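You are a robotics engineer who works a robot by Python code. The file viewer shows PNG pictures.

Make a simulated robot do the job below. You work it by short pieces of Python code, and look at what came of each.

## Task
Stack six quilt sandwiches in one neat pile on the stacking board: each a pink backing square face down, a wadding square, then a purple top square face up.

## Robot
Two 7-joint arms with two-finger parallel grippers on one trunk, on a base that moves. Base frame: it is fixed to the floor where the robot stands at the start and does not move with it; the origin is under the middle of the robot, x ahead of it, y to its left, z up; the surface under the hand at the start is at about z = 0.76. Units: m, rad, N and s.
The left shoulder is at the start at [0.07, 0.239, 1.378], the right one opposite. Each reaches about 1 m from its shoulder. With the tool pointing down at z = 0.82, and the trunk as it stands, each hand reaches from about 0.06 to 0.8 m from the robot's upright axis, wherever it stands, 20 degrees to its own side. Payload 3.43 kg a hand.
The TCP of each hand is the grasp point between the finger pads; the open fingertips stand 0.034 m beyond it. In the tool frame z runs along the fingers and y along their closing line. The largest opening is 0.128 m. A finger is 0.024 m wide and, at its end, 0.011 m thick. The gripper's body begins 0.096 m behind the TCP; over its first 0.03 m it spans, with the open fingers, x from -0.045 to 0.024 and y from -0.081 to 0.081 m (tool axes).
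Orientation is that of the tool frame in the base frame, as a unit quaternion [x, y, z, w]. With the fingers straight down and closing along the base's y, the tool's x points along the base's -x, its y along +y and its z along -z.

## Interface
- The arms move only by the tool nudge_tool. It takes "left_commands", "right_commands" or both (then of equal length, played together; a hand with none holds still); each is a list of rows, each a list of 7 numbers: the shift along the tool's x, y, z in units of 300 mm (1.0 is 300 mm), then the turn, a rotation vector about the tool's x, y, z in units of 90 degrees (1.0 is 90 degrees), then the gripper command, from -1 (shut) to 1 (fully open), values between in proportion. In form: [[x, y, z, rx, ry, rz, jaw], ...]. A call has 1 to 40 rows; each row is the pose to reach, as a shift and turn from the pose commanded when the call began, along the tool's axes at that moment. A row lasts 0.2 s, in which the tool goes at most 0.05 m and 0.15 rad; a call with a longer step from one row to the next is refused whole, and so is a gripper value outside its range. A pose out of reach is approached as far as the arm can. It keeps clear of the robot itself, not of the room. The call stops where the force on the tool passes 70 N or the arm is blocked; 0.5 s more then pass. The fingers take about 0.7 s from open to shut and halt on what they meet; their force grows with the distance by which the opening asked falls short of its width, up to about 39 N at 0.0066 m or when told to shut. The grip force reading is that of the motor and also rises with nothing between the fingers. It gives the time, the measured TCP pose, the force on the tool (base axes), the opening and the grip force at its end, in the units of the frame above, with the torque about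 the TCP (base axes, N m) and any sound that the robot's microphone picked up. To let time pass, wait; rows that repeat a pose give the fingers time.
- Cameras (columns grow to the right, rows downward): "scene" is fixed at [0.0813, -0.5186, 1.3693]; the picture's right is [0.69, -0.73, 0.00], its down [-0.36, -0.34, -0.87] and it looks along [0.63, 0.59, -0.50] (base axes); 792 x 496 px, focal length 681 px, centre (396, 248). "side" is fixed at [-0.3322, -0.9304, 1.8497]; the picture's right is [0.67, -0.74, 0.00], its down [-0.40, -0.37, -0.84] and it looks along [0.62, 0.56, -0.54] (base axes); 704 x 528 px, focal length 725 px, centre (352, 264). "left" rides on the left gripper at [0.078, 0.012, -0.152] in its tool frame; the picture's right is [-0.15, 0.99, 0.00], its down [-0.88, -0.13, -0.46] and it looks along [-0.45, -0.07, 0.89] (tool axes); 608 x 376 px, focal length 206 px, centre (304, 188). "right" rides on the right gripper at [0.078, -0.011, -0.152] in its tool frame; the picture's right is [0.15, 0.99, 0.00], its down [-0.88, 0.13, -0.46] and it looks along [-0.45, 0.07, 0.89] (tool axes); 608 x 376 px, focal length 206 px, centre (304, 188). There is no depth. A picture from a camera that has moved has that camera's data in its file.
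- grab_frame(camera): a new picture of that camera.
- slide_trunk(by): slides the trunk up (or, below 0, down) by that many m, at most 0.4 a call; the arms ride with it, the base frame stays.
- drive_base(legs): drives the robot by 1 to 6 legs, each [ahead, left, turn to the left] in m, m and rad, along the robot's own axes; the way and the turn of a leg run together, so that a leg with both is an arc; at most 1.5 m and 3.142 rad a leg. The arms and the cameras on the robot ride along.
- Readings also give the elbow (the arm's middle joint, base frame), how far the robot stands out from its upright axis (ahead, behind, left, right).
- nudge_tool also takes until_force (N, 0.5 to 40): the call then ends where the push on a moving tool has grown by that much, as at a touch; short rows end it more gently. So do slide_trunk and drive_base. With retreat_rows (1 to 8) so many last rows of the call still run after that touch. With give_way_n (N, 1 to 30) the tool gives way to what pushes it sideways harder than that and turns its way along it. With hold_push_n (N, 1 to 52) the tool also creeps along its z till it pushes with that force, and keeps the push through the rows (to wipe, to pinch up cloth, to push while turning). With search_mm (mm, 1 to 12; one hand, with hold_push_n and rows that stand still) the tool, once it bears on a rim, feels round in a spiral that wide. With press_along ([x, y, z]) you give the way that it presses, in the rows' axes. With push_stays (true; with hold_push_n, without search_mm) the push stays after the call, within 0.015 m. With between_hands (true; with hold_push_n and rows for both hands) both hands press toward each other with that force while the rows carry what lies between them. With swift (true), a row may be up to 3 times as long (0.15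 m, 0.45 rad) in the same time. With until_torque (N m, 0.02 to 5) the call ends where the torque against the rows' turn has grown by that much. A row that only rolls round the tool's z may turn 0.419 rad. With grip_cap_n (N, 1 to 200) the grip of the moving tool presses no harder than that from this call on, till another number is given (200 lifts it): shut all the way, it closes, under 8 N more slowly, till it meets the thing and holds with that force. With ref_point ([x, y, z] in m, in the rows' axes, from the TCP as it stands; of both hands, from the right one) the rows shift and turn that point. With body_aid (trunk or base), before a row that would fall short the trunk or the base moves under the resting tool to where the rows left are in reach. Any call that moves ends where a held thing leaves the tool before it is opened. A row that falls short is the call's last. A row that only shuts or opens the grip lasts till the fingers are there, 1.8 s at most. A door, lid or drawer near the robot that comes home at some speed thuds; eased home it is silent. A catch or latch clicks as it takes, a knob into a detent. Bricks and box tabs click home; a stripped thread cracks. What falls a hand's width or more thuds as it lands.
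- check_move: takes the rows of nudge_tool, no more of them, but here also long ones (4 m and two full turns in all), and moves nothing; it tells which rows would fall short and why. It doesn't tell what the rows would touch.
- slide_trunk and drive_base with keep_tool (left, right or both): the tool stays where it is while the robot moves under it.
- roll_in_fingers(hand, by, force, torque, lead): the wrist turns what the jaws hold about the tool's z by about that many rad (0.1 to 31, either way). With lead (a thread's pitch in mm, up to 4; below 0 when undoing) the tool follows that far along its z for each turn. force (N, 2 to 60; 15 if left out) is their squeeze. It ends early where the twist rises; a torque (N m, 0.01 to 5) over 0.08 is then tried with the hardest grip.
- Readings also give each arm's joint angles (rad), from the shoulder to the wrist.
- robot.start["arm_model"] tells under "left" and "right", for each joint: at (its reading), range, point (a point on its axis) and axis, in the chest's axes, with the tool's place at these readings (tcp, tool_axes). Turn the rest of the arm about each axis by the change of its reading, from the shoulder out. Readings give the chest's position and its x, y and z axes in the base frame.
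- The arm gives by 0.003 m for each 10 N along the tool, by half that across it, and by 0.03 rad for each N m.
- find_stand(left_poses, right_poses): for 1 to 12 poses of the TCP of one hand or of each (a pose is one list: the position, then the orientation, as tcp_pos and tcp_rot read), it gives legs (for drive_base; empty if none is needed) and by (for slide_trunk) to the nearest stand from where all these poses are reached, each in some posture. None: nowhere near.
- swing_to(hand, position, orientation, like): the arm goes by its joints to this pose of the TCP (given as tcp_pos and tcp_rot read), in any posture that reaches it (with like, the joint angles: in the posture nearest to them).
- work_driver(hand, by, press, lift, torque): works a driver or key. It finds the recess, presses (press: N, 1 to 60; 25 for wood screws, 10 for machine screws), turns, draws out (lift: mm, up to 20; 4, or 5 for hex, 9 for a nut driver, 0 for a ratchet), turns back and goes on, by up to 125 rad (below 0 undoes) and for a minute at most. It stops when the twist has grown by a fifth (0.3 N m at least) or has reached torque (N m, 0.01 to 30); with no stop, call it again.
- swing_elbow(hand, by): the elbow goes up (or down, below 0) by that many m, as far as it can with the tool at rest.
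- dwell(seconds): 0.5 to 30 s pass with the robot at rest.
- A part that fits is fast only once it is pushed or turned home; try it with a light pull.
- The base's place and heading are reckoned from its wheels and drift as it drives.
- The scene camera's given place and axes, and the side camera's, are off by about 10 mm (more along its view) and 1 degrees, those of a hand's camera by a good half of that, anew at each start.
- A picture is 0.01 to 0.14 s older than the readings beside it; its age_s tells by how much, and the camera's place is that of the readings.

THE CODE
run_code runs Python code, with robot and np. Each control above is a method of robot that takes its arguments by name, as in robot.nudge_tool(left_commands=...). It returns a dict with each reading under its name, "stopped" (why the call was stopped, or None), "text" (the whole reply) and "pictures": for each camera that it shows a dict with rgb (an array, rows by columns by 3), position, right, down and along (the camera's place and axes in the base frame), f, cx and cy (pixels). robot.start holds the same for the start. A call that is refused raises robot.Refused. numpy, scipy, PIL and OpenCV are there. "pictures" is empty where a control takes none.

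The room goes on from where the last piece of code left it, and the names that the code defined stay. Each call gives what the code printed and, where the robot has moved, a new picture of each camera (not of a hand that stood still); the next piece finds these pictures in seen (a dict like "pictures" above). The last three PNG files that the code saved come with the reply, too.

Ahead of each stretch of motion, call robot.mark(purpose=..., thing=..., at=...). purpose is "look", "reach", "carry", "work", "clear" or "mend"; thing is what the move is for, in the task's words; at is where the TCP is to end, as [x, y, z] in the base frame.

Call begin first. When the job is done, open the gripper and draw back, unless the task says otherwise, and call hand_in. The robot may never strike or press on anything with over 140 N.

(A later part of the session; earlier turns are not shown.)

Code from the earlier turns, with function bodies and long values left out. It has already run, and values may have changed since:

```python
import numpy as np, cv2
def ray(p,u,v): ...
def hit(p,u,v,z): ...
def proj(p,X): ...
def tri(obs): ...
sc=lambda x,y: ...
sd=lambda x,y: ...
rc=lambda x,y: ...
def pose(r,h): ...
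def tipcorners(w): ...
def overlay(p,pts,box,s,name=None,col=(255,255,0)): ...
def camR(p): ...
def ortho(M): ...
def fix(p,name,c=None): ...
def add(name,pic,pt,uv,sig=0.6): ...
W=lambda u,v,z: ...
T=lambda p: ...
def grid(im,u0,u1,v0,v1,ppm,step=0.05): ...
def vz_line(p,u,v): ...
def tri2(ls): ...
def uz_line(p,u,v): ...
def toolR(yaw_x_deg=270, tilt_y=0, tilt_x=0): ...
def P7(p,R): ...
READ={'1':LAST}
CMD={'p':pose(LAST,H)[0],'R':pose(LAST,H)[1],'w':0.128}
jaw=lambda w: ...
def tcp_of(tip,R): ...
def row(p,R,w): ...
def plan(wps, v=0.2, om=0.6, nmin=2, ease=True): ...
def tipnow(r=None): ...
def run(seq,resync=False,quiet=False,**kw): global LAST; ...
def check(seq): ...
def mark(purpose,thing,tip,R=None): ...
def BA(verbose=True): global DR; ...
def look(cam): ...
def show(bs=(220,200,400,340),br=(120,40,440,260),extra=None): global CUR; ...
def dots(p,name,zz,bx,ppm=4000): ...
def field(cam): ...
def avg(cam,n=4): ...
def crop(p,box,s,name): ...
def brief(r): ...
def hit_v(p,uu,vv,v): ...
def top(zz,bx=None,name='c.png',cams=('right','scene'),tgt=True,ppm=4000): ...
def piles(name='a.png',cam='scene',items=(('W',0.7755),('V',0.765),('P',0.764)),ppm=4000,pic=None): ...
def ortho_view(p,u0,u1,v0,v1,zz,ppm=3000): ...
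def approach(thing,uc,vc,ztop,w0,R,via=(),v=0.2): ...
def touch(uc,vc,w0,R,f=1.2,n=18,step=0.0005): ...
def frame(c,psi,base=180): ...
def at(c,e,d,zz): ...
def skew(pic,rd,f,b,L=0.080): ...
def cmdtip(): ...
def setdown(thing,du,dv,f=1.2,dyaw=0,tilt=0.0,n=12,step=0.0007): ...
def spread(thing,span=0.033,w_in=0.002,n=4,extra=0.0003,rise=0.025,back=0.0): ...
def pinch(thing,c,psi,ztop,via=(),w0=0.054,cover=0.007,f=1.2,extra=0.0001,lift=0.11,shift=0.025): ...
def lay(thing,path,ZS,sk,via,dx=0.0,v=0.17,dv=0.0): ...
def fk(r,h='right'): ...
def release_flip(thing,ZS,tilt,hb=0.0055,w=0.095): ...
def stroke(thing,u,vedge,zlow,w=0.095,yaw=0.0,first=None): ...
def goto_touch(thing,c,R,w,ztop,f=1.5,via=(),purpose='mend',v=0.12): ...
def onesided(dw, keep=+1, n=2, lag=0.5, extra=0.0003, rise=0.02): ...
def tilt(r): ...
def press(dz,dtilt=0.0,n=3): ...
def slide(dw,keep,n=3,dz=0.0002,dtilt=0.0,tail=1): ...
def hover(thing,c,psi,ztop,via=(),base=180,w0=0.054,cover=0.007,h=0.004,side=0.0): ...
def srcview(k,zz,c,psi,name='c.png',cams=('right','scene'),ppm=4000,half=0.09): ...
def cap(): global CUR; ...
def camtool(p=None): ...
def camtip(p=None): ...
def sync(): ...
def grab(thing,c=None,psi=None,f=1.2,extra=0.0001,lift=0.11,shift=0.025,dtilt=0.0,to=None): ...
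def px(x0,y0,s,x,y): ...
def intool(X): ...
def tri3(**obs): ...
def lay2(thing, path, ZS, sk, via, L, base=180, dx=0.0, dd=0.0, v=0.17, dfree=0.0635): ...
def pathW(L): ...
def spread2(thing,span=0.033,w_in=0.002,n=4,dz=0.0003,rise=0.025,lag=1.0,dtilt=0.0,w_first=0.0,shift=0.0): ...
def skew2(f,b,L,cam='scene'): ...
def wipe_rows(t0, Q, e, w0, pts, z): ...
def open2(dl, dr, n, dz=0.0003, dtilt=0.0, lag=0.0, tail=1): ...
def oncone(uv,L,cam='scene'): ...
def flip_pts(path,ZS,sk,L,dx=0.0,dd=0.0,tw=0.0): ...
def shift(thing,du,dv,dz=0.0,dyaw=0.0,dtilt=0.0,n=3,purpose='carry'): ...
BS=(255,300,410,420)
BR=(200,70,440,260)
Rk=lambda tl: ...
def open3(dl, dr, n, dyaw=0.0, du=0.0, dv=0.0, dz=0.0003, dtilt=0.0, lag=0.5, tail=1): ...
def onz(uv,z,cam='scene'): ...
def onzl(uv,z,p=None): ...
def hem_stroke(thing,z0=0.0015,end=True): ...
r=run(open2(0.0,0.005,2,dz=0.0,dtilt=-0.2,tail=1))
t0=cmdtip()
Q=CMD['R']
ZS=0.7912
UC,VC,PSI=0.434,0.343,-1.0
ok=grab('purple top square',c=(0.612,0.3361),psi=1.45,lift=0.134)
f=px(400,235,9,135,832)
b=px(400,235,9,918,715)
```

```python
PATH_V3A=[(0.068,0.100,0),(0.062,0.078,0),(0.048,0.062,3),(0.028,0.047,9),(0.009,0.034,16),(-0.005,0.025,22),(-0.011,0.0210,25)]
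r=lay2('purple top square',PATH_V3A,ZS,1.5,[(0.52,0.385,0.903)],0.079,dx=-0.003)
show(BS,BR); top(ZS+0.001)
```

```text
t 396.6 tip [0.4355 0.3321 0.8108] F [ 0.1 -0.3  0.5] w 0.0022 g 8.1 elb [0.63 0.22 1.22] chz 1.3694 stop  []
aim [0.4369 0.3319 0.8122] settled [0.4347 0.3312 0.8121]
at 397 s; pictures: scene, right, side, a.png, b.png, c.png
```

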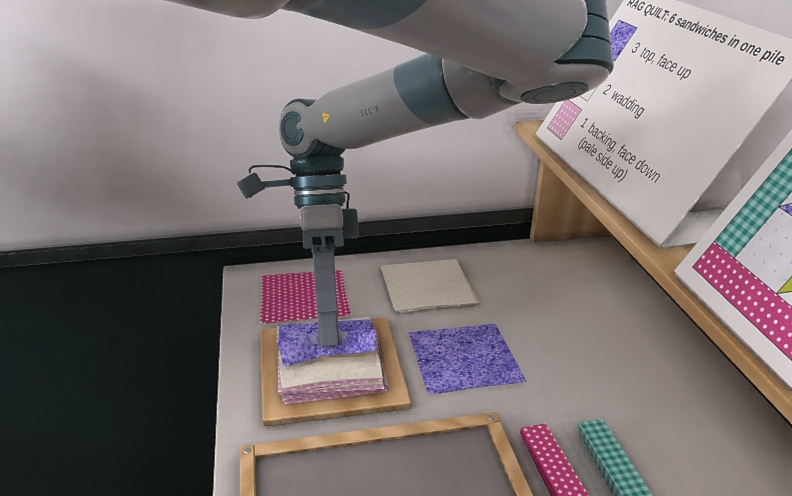

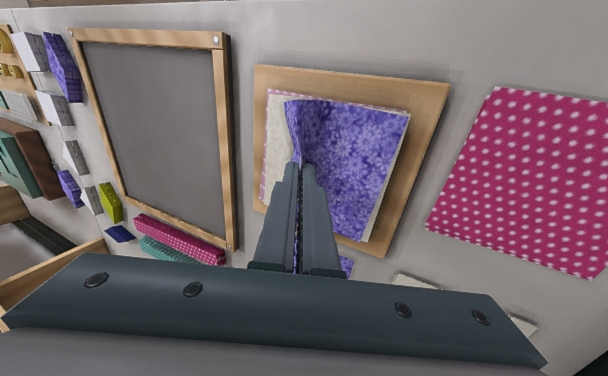

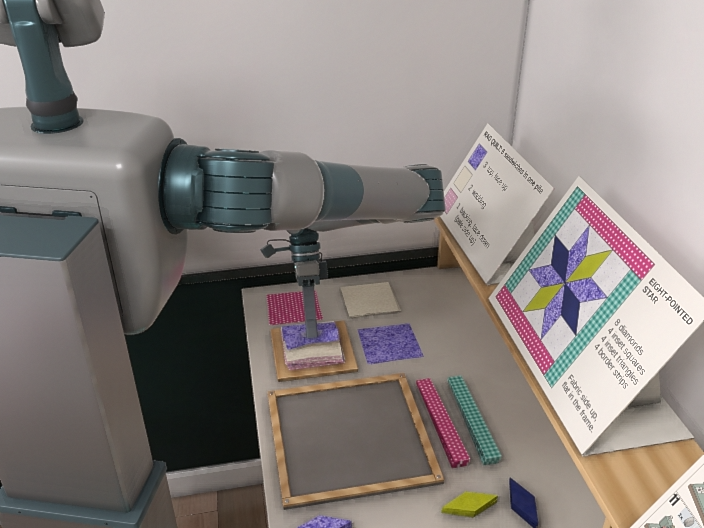

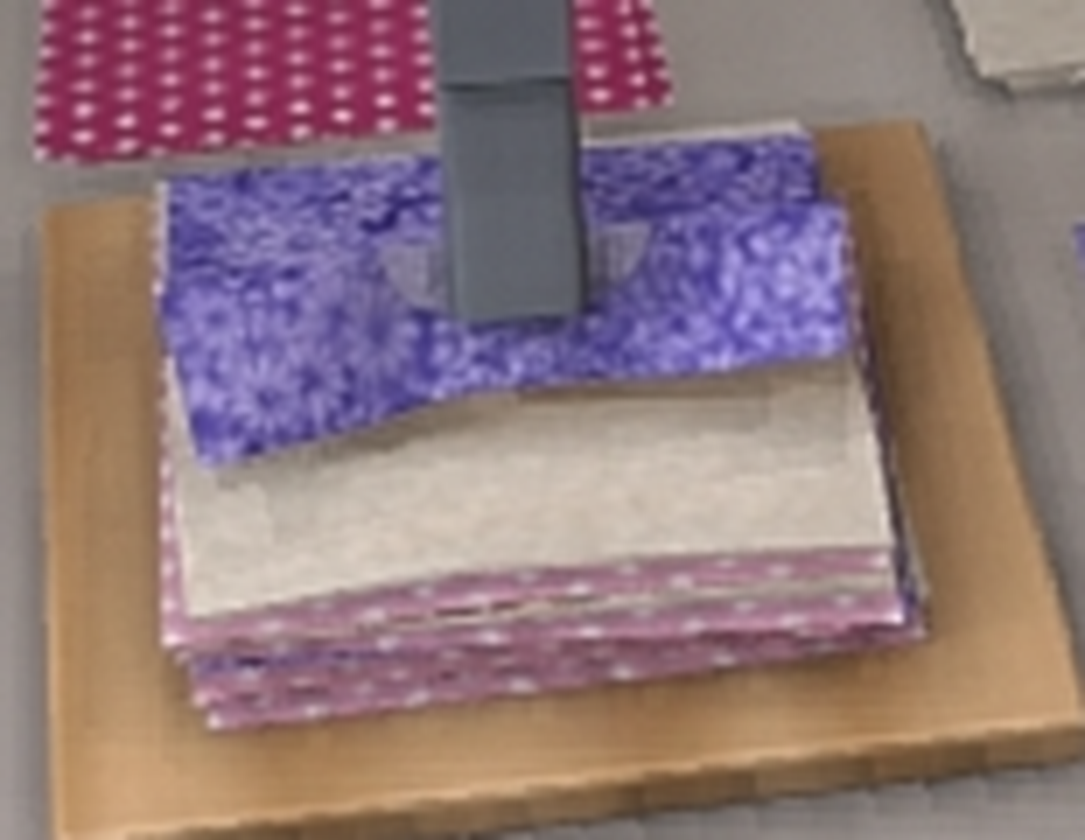

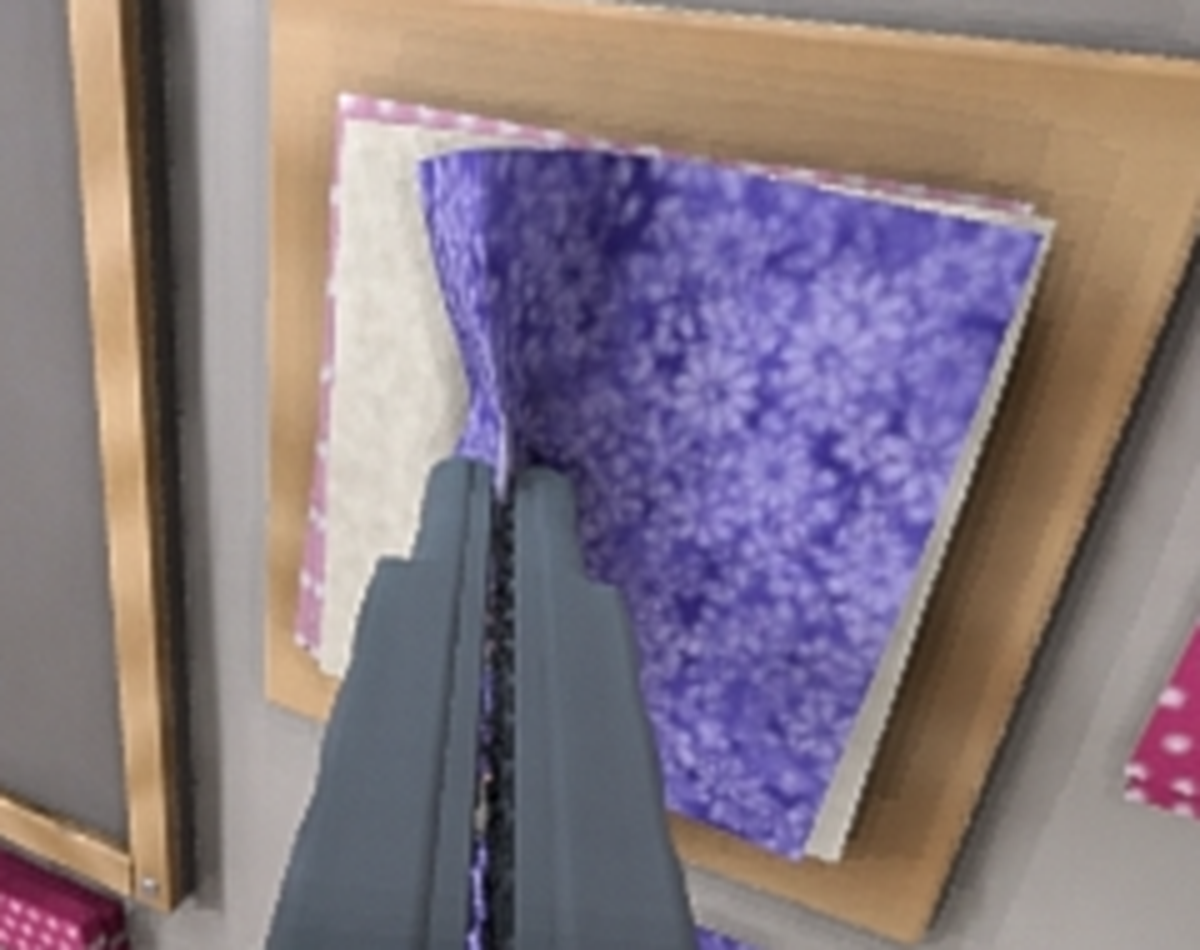

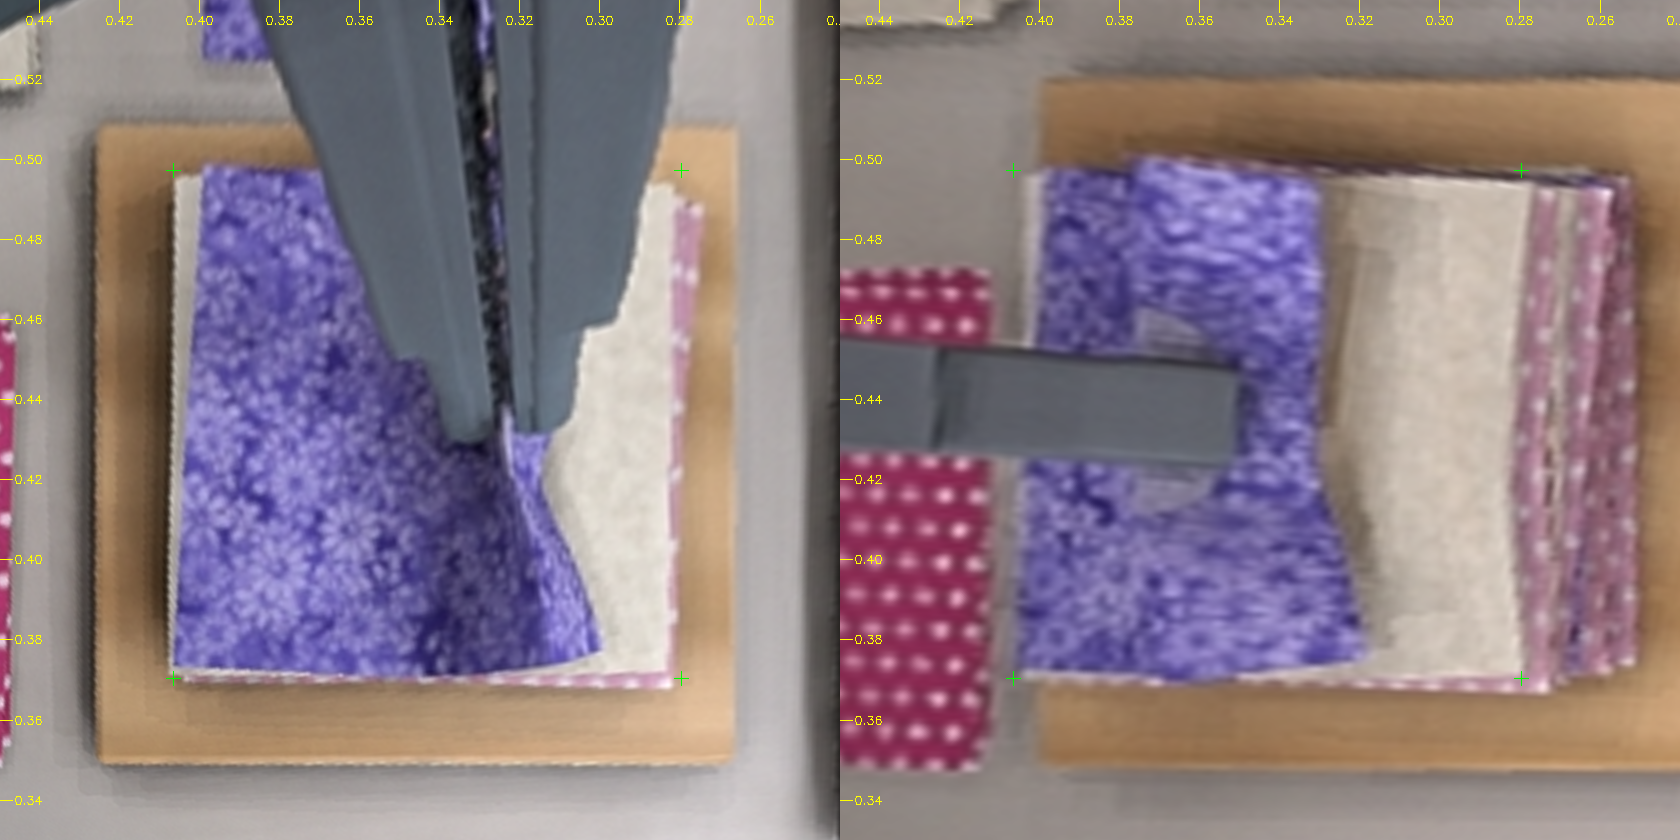

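```python
sync(); t0=cmdtip()
pts=[((0.4345,0.3310,ZS+0.0155),22,1.2),((0.4343,0.3308,ZS+0.0105),16,0.8),((0.4342,0.3298,ZS+0.0072),9,0.4),((0.434,0.3275,ZS+0.0045),1,0.0)]
Rk=lambda tl,sk: toolR(180+PSI-sk,tilt_x=tl)
mark('carry','purple top square',pts[-1][0],Rk(1,0))
r=run([(tcp_of(np.array(p),Rk(tl,sk)),Rk(tl,sk),0.0) for p,tl,sk in pts]); print(camtip().round(4),tilt(r))
show(BS,BR); top(ZS+0.001)
```

```text
t 398.5 tip [0.4341 0.3283 0.7933] F [-0.56  0.08 -0.3 ] w 0.0022 g 8.3 elb [0.67 0.14 1.22] chz 1.3692 stop  []
[0.4342 0.3276 0.7947] (np.float64(0.76), np.float64(-0.1))
at 399 s; pictures: scene, right, side, a.png, b.png, c.png
```

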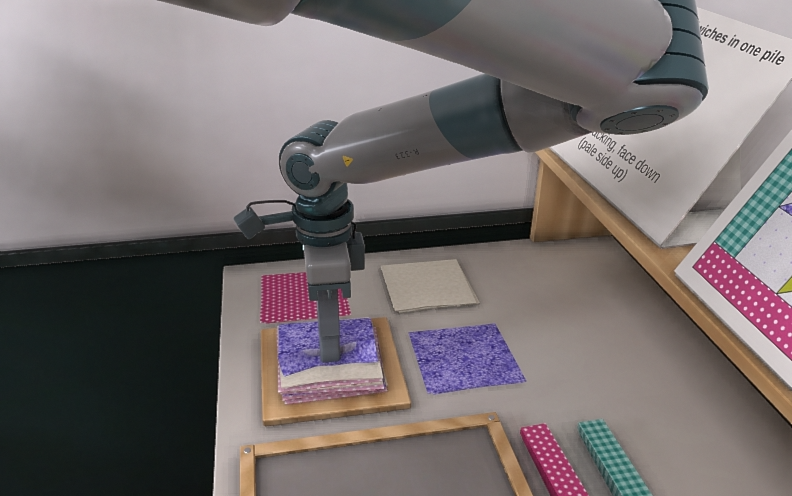

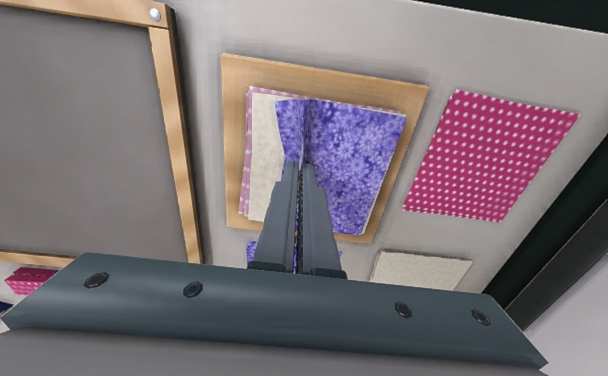

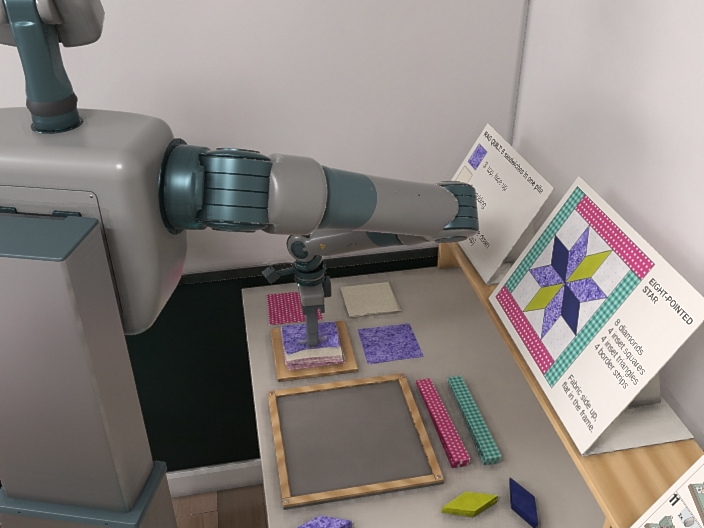

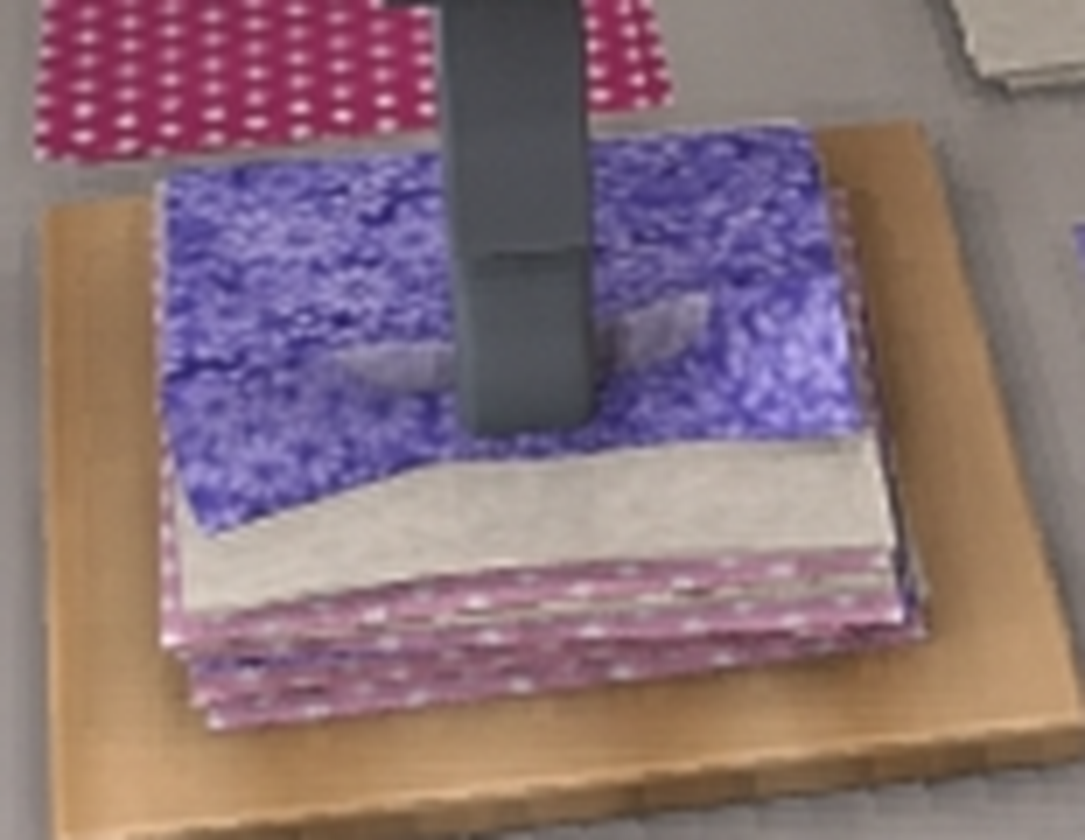

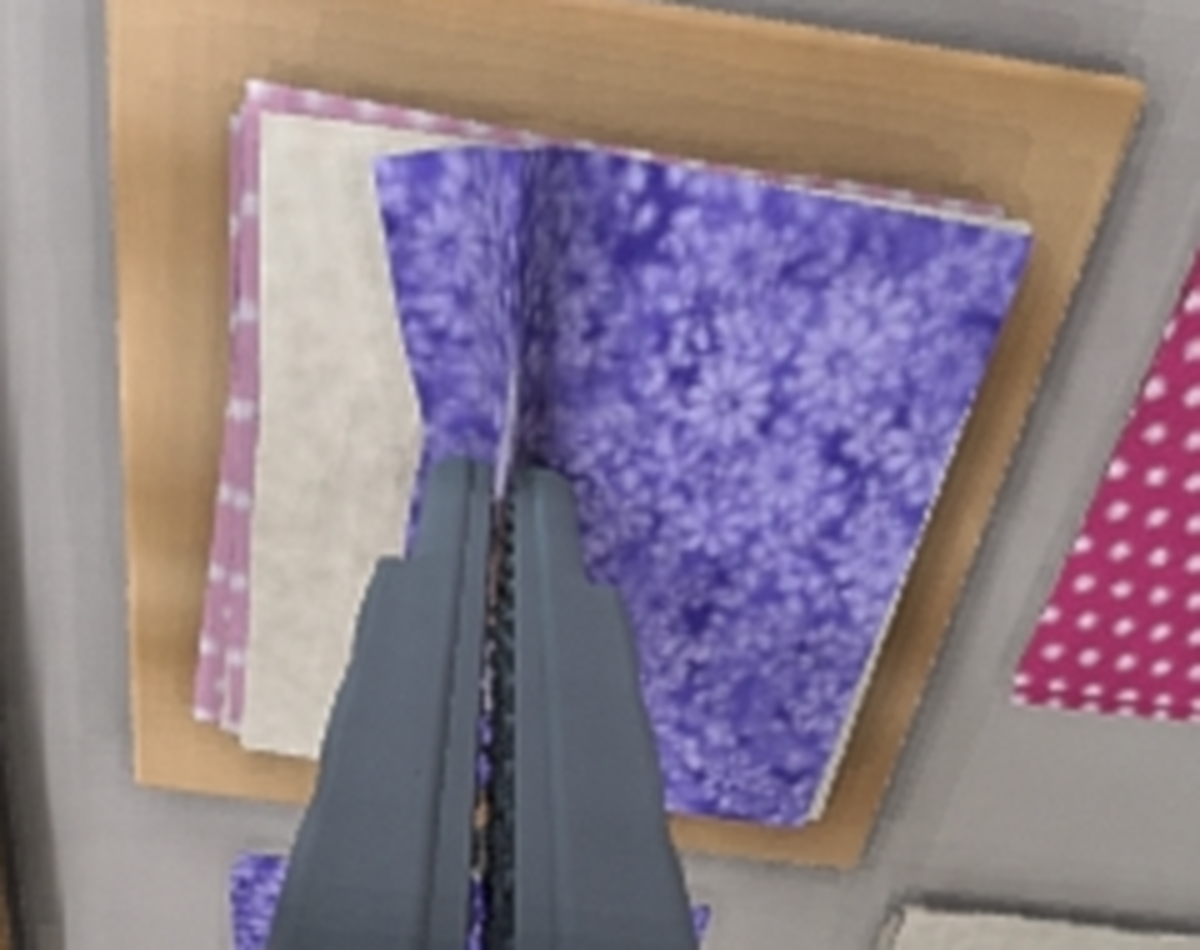

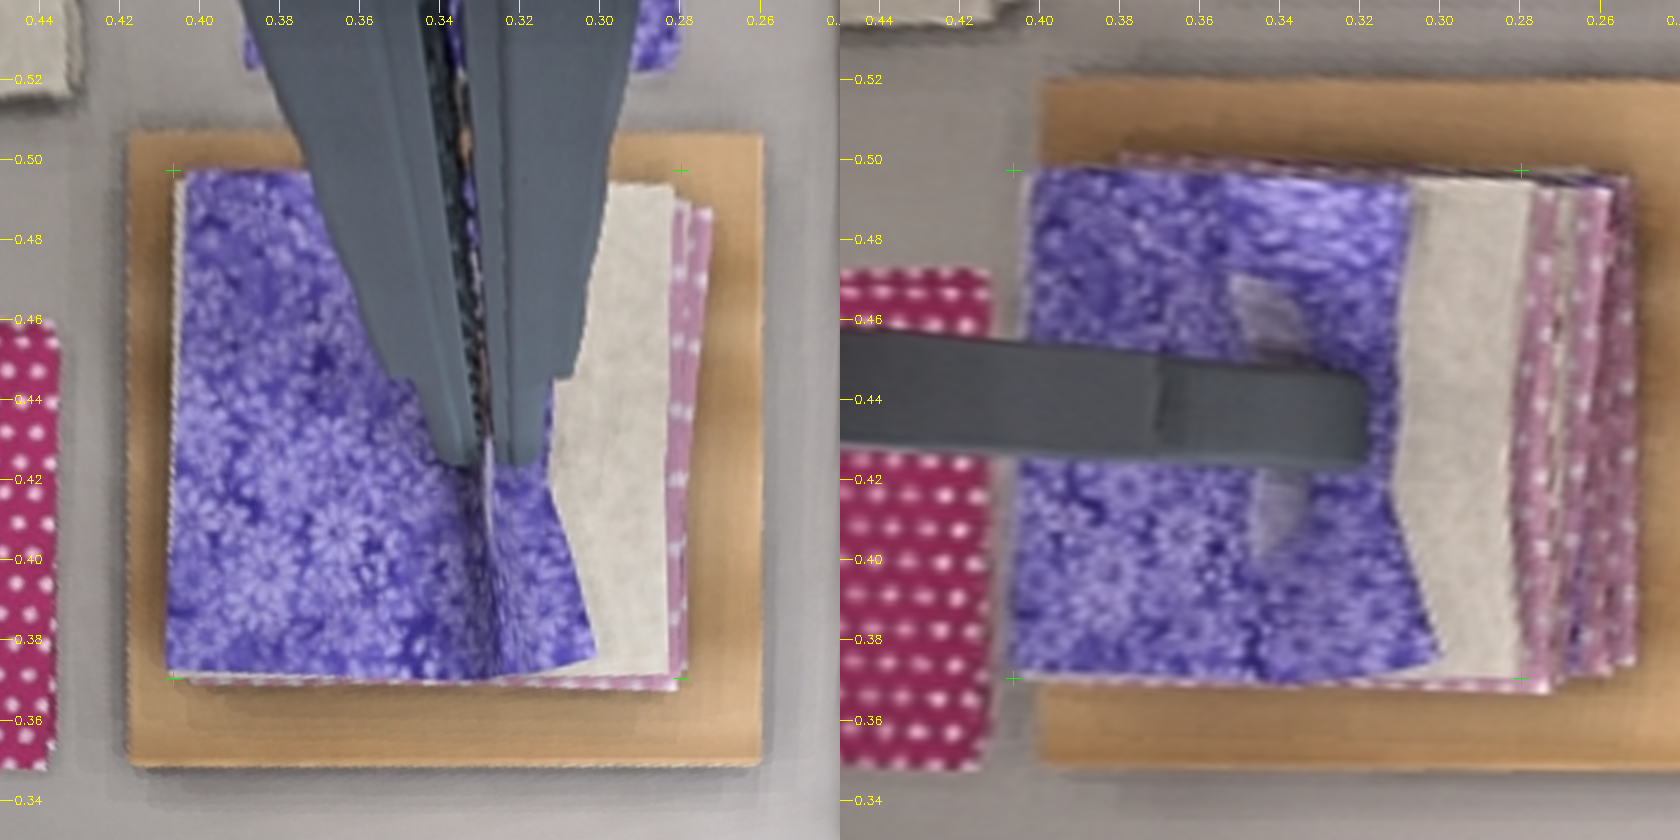

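```python
r=setdown('purple top square',0.0,-0.0015,f=1.5,tilt=-1.0); print(tilt(r))
CMD['w']=0.002
r=run(open2(0.001,0.016,5,dz=0.0005,lag=0.5)); print(tilt(r), camtip().round(4))
show(BS,BR); top(ZS+0.001)
```

```text
t 401.6 tip [0.4347 0.3266 0.7914] F [ 0.2 -0.1  1.4] w 0.0022 g 8.6 elb [0.67 0.14 1.22] chz 1.3689 stop stopped in row 8 (right hand): the force on the tool changed by as muc []
(np.float64(-0.15), np.float64(0.07))
t 403.7 tip [0.4342 0.3187 0.7901] F [-0.38  0.84  1.9 ] w 0.0176 g 0.4 elb [0.68 0.13 1.21] chz 1.369 stop  []
(np.float64(-0.11), np.float64(-0.04)) [0.4348 0.3178 0.792 ]
at 404 s; pictures: scene, right, side, a.png, b.png, c.png
```

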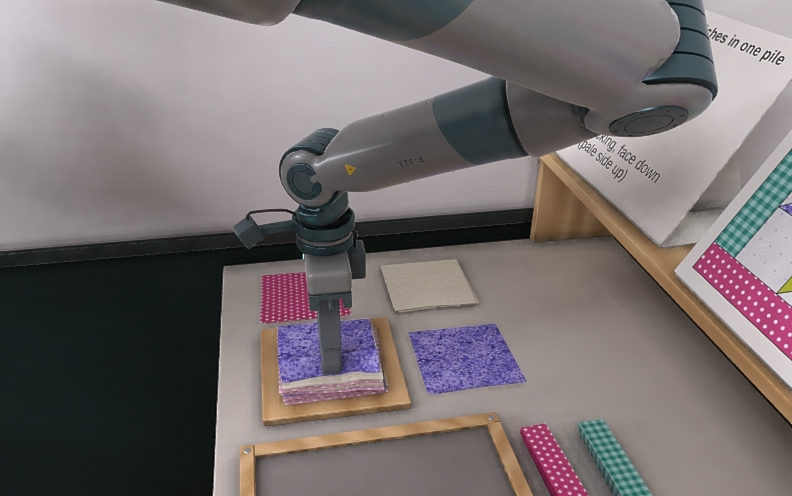

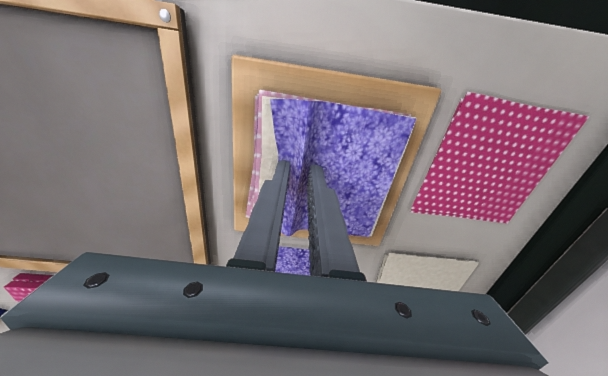

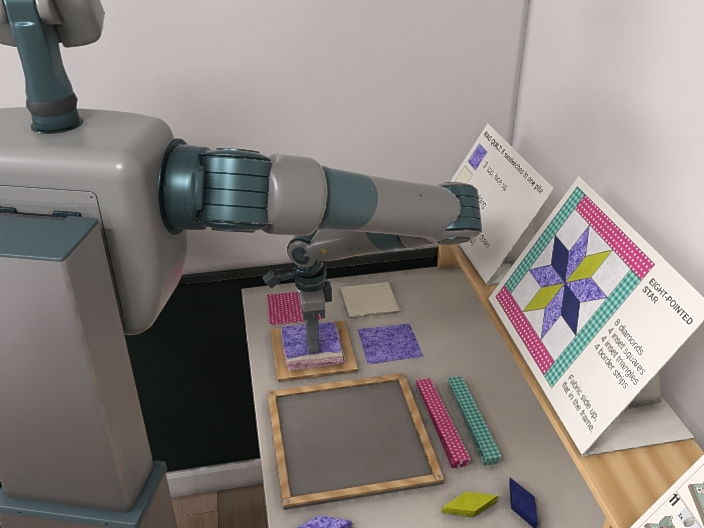

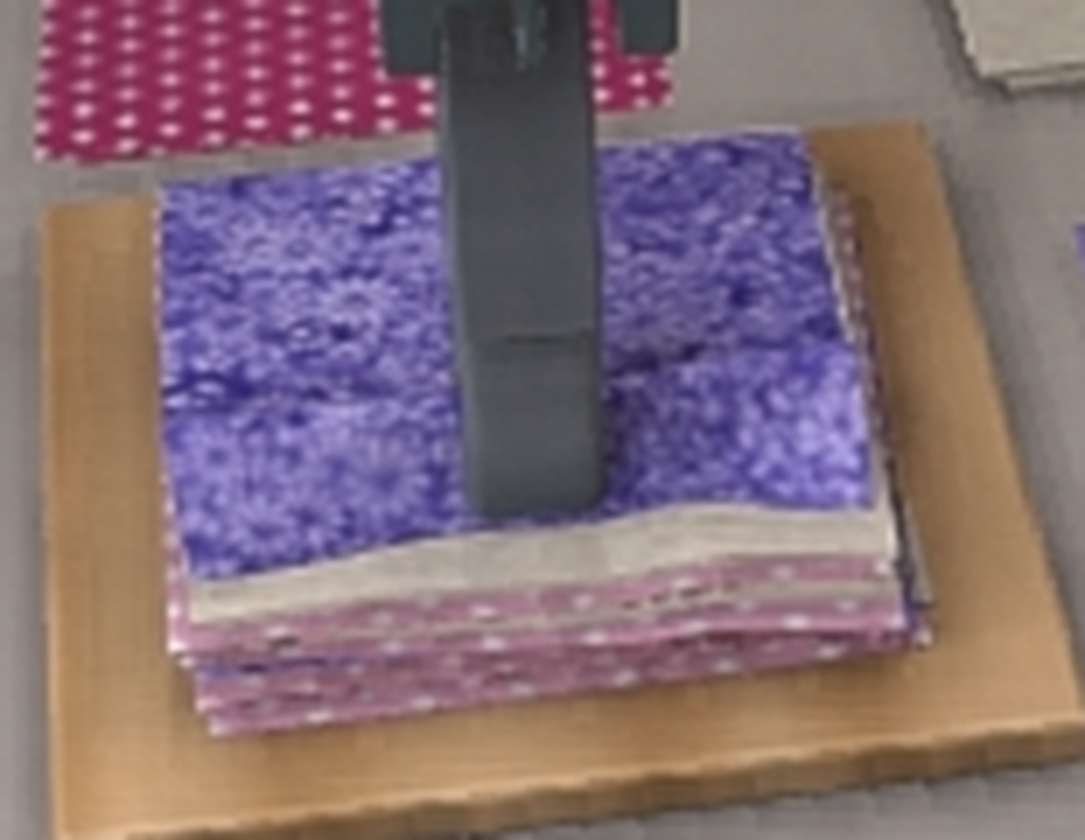

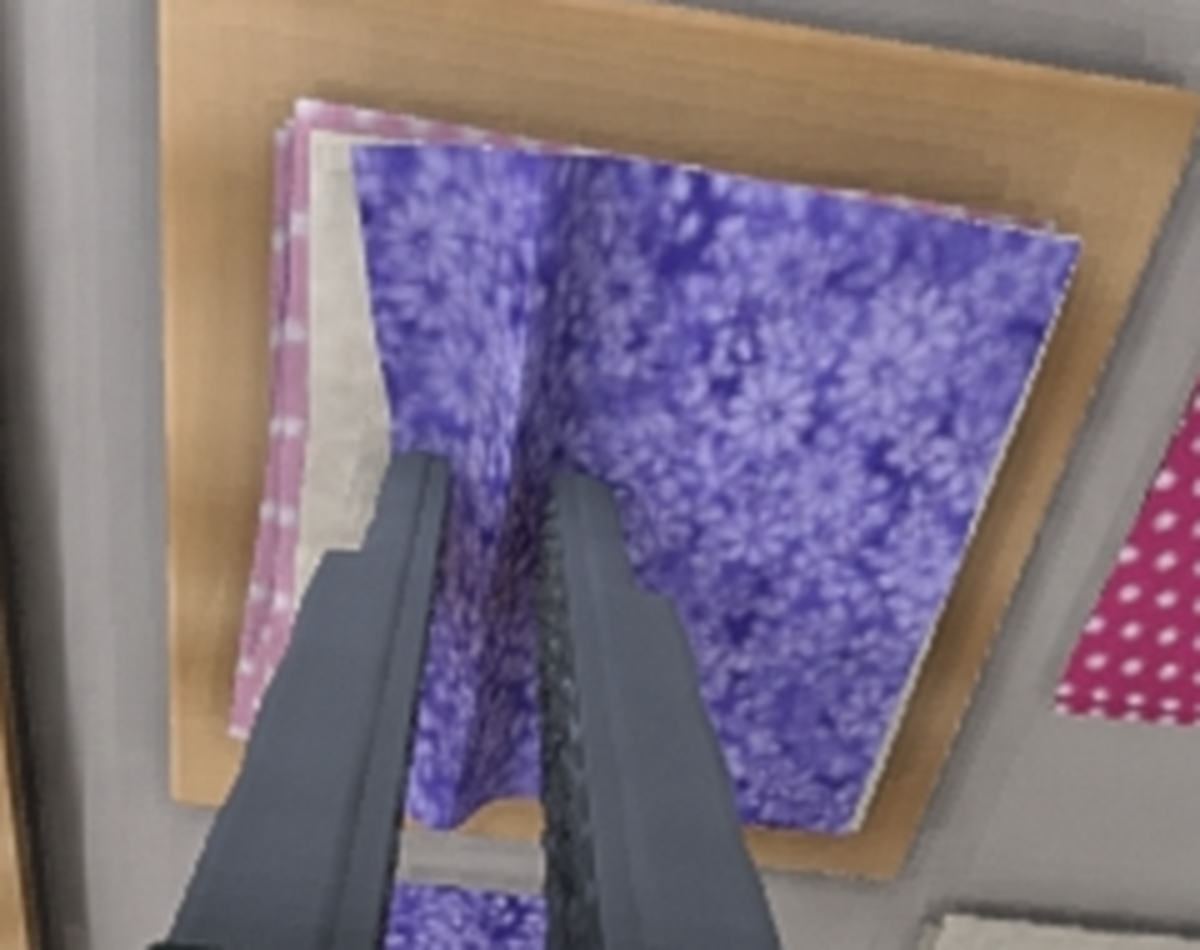

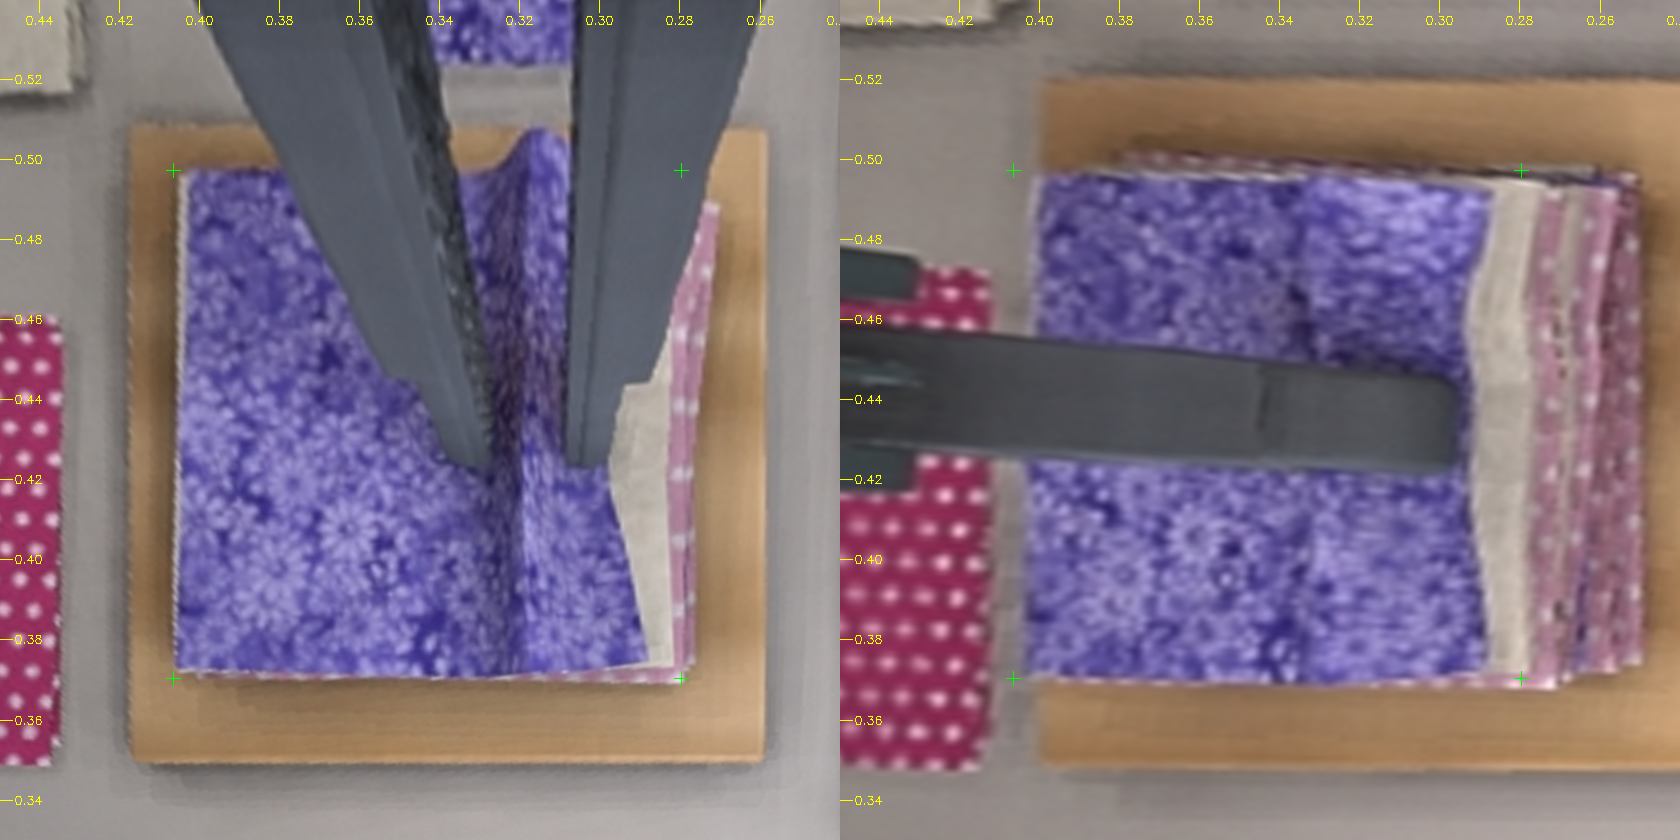

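```python
r=run(open2(0.0015,0.0175,6,dz=0.0002,dtilt=-0.1,lag=0.5)); print(tilt(r), camtip().round(4))
show(BS,BR); top(ZS+0.001)
```

```text
t 405.2 tip [0.4354 0.3119 0.7907] F [0.18 0.76 2.5 ] w 0.037 g 0.0 elb [0.67 0.13 1.21] chz 1.369 stop  []
(np.float64(-0.07), np.float64(-0.15)) [0.4341 0.3113 0.7908]
at 405 s; pictures: scene, right, side, a.png, b.png, c.png
```

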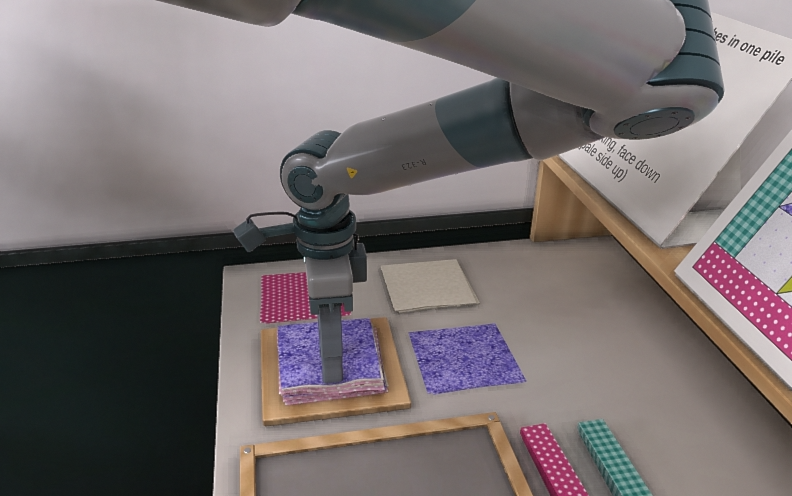

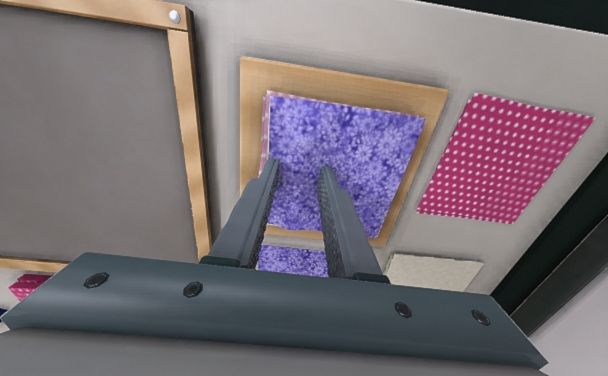

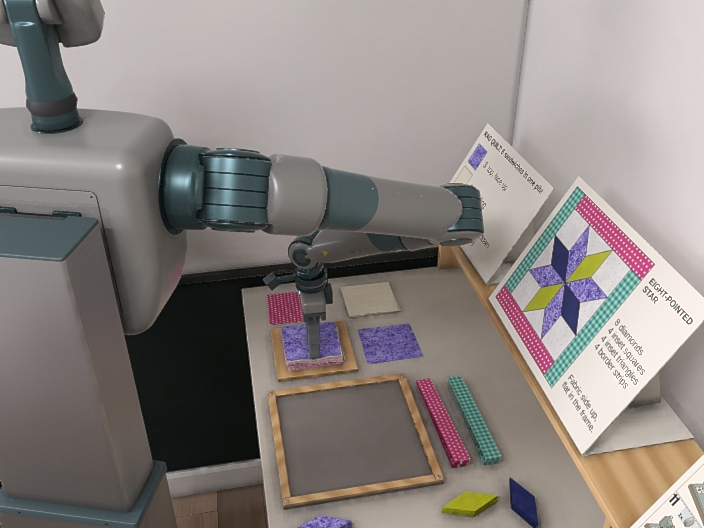

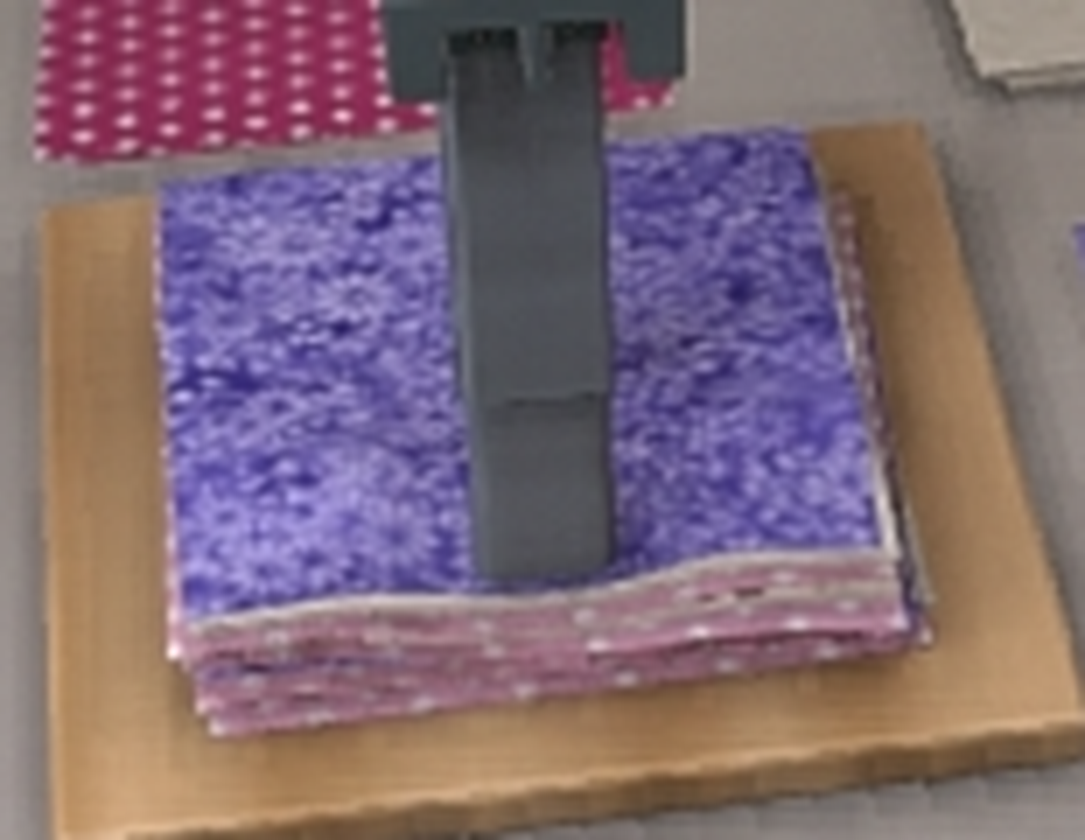

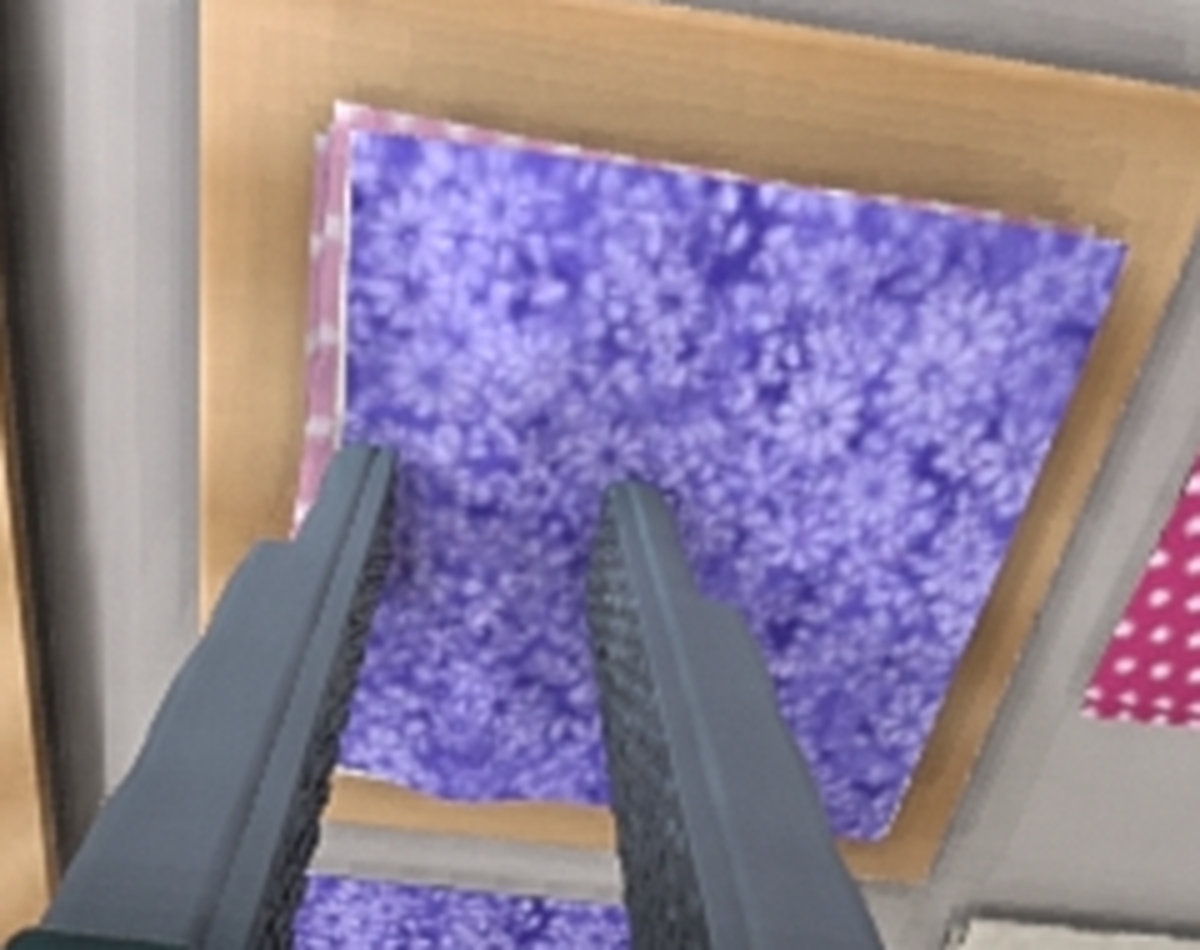

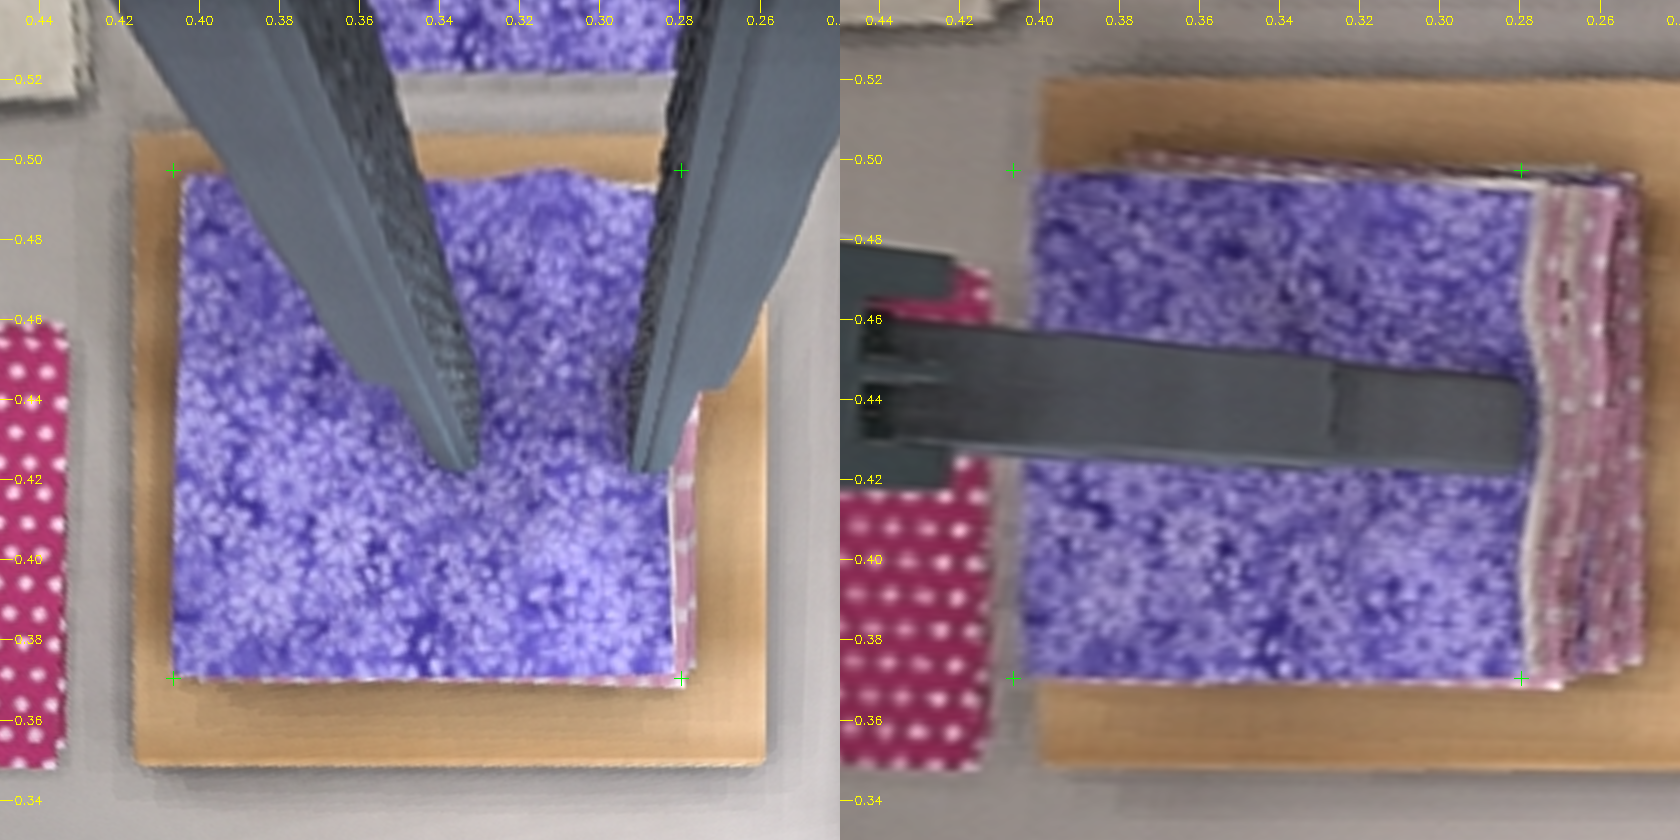

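```python
ZS=0.7925; UC,VC,PSI=0.4335,0.3425,-1.2
t0=cmdtip(); Q=CMD['R']
hover('pink backing square',(0.410,0.520),1.0,0.7618,via=[((t0[0],t0[1],t0[2]+0.010),Q),((0.436,0.37,0.822),toolR(205)),((0.438,0.47,0.815),toolR(255))],base=270)
cap(); srcview('P',0.7605,(0.410,0.520),1.0,name='b.png'); top(ZS-0.001,cams=('scene','side')); crop(CUR['scene'],BS,8,'a.png')
```

```text
t 409.5 tip [0.4389 0.5208 0.7626] F [-0.06  1.08  0.1 ] w 0.0538 g 0.0 elb [0.57 0.28 1.23] chz 1.371 stop  []
aim [0.4395 0.5205 0.7618] tilt (np.float64(0.31), np.float64(0.1))
at 410 s; pictures: scene, right, side, b.png, c.png, a.png
```

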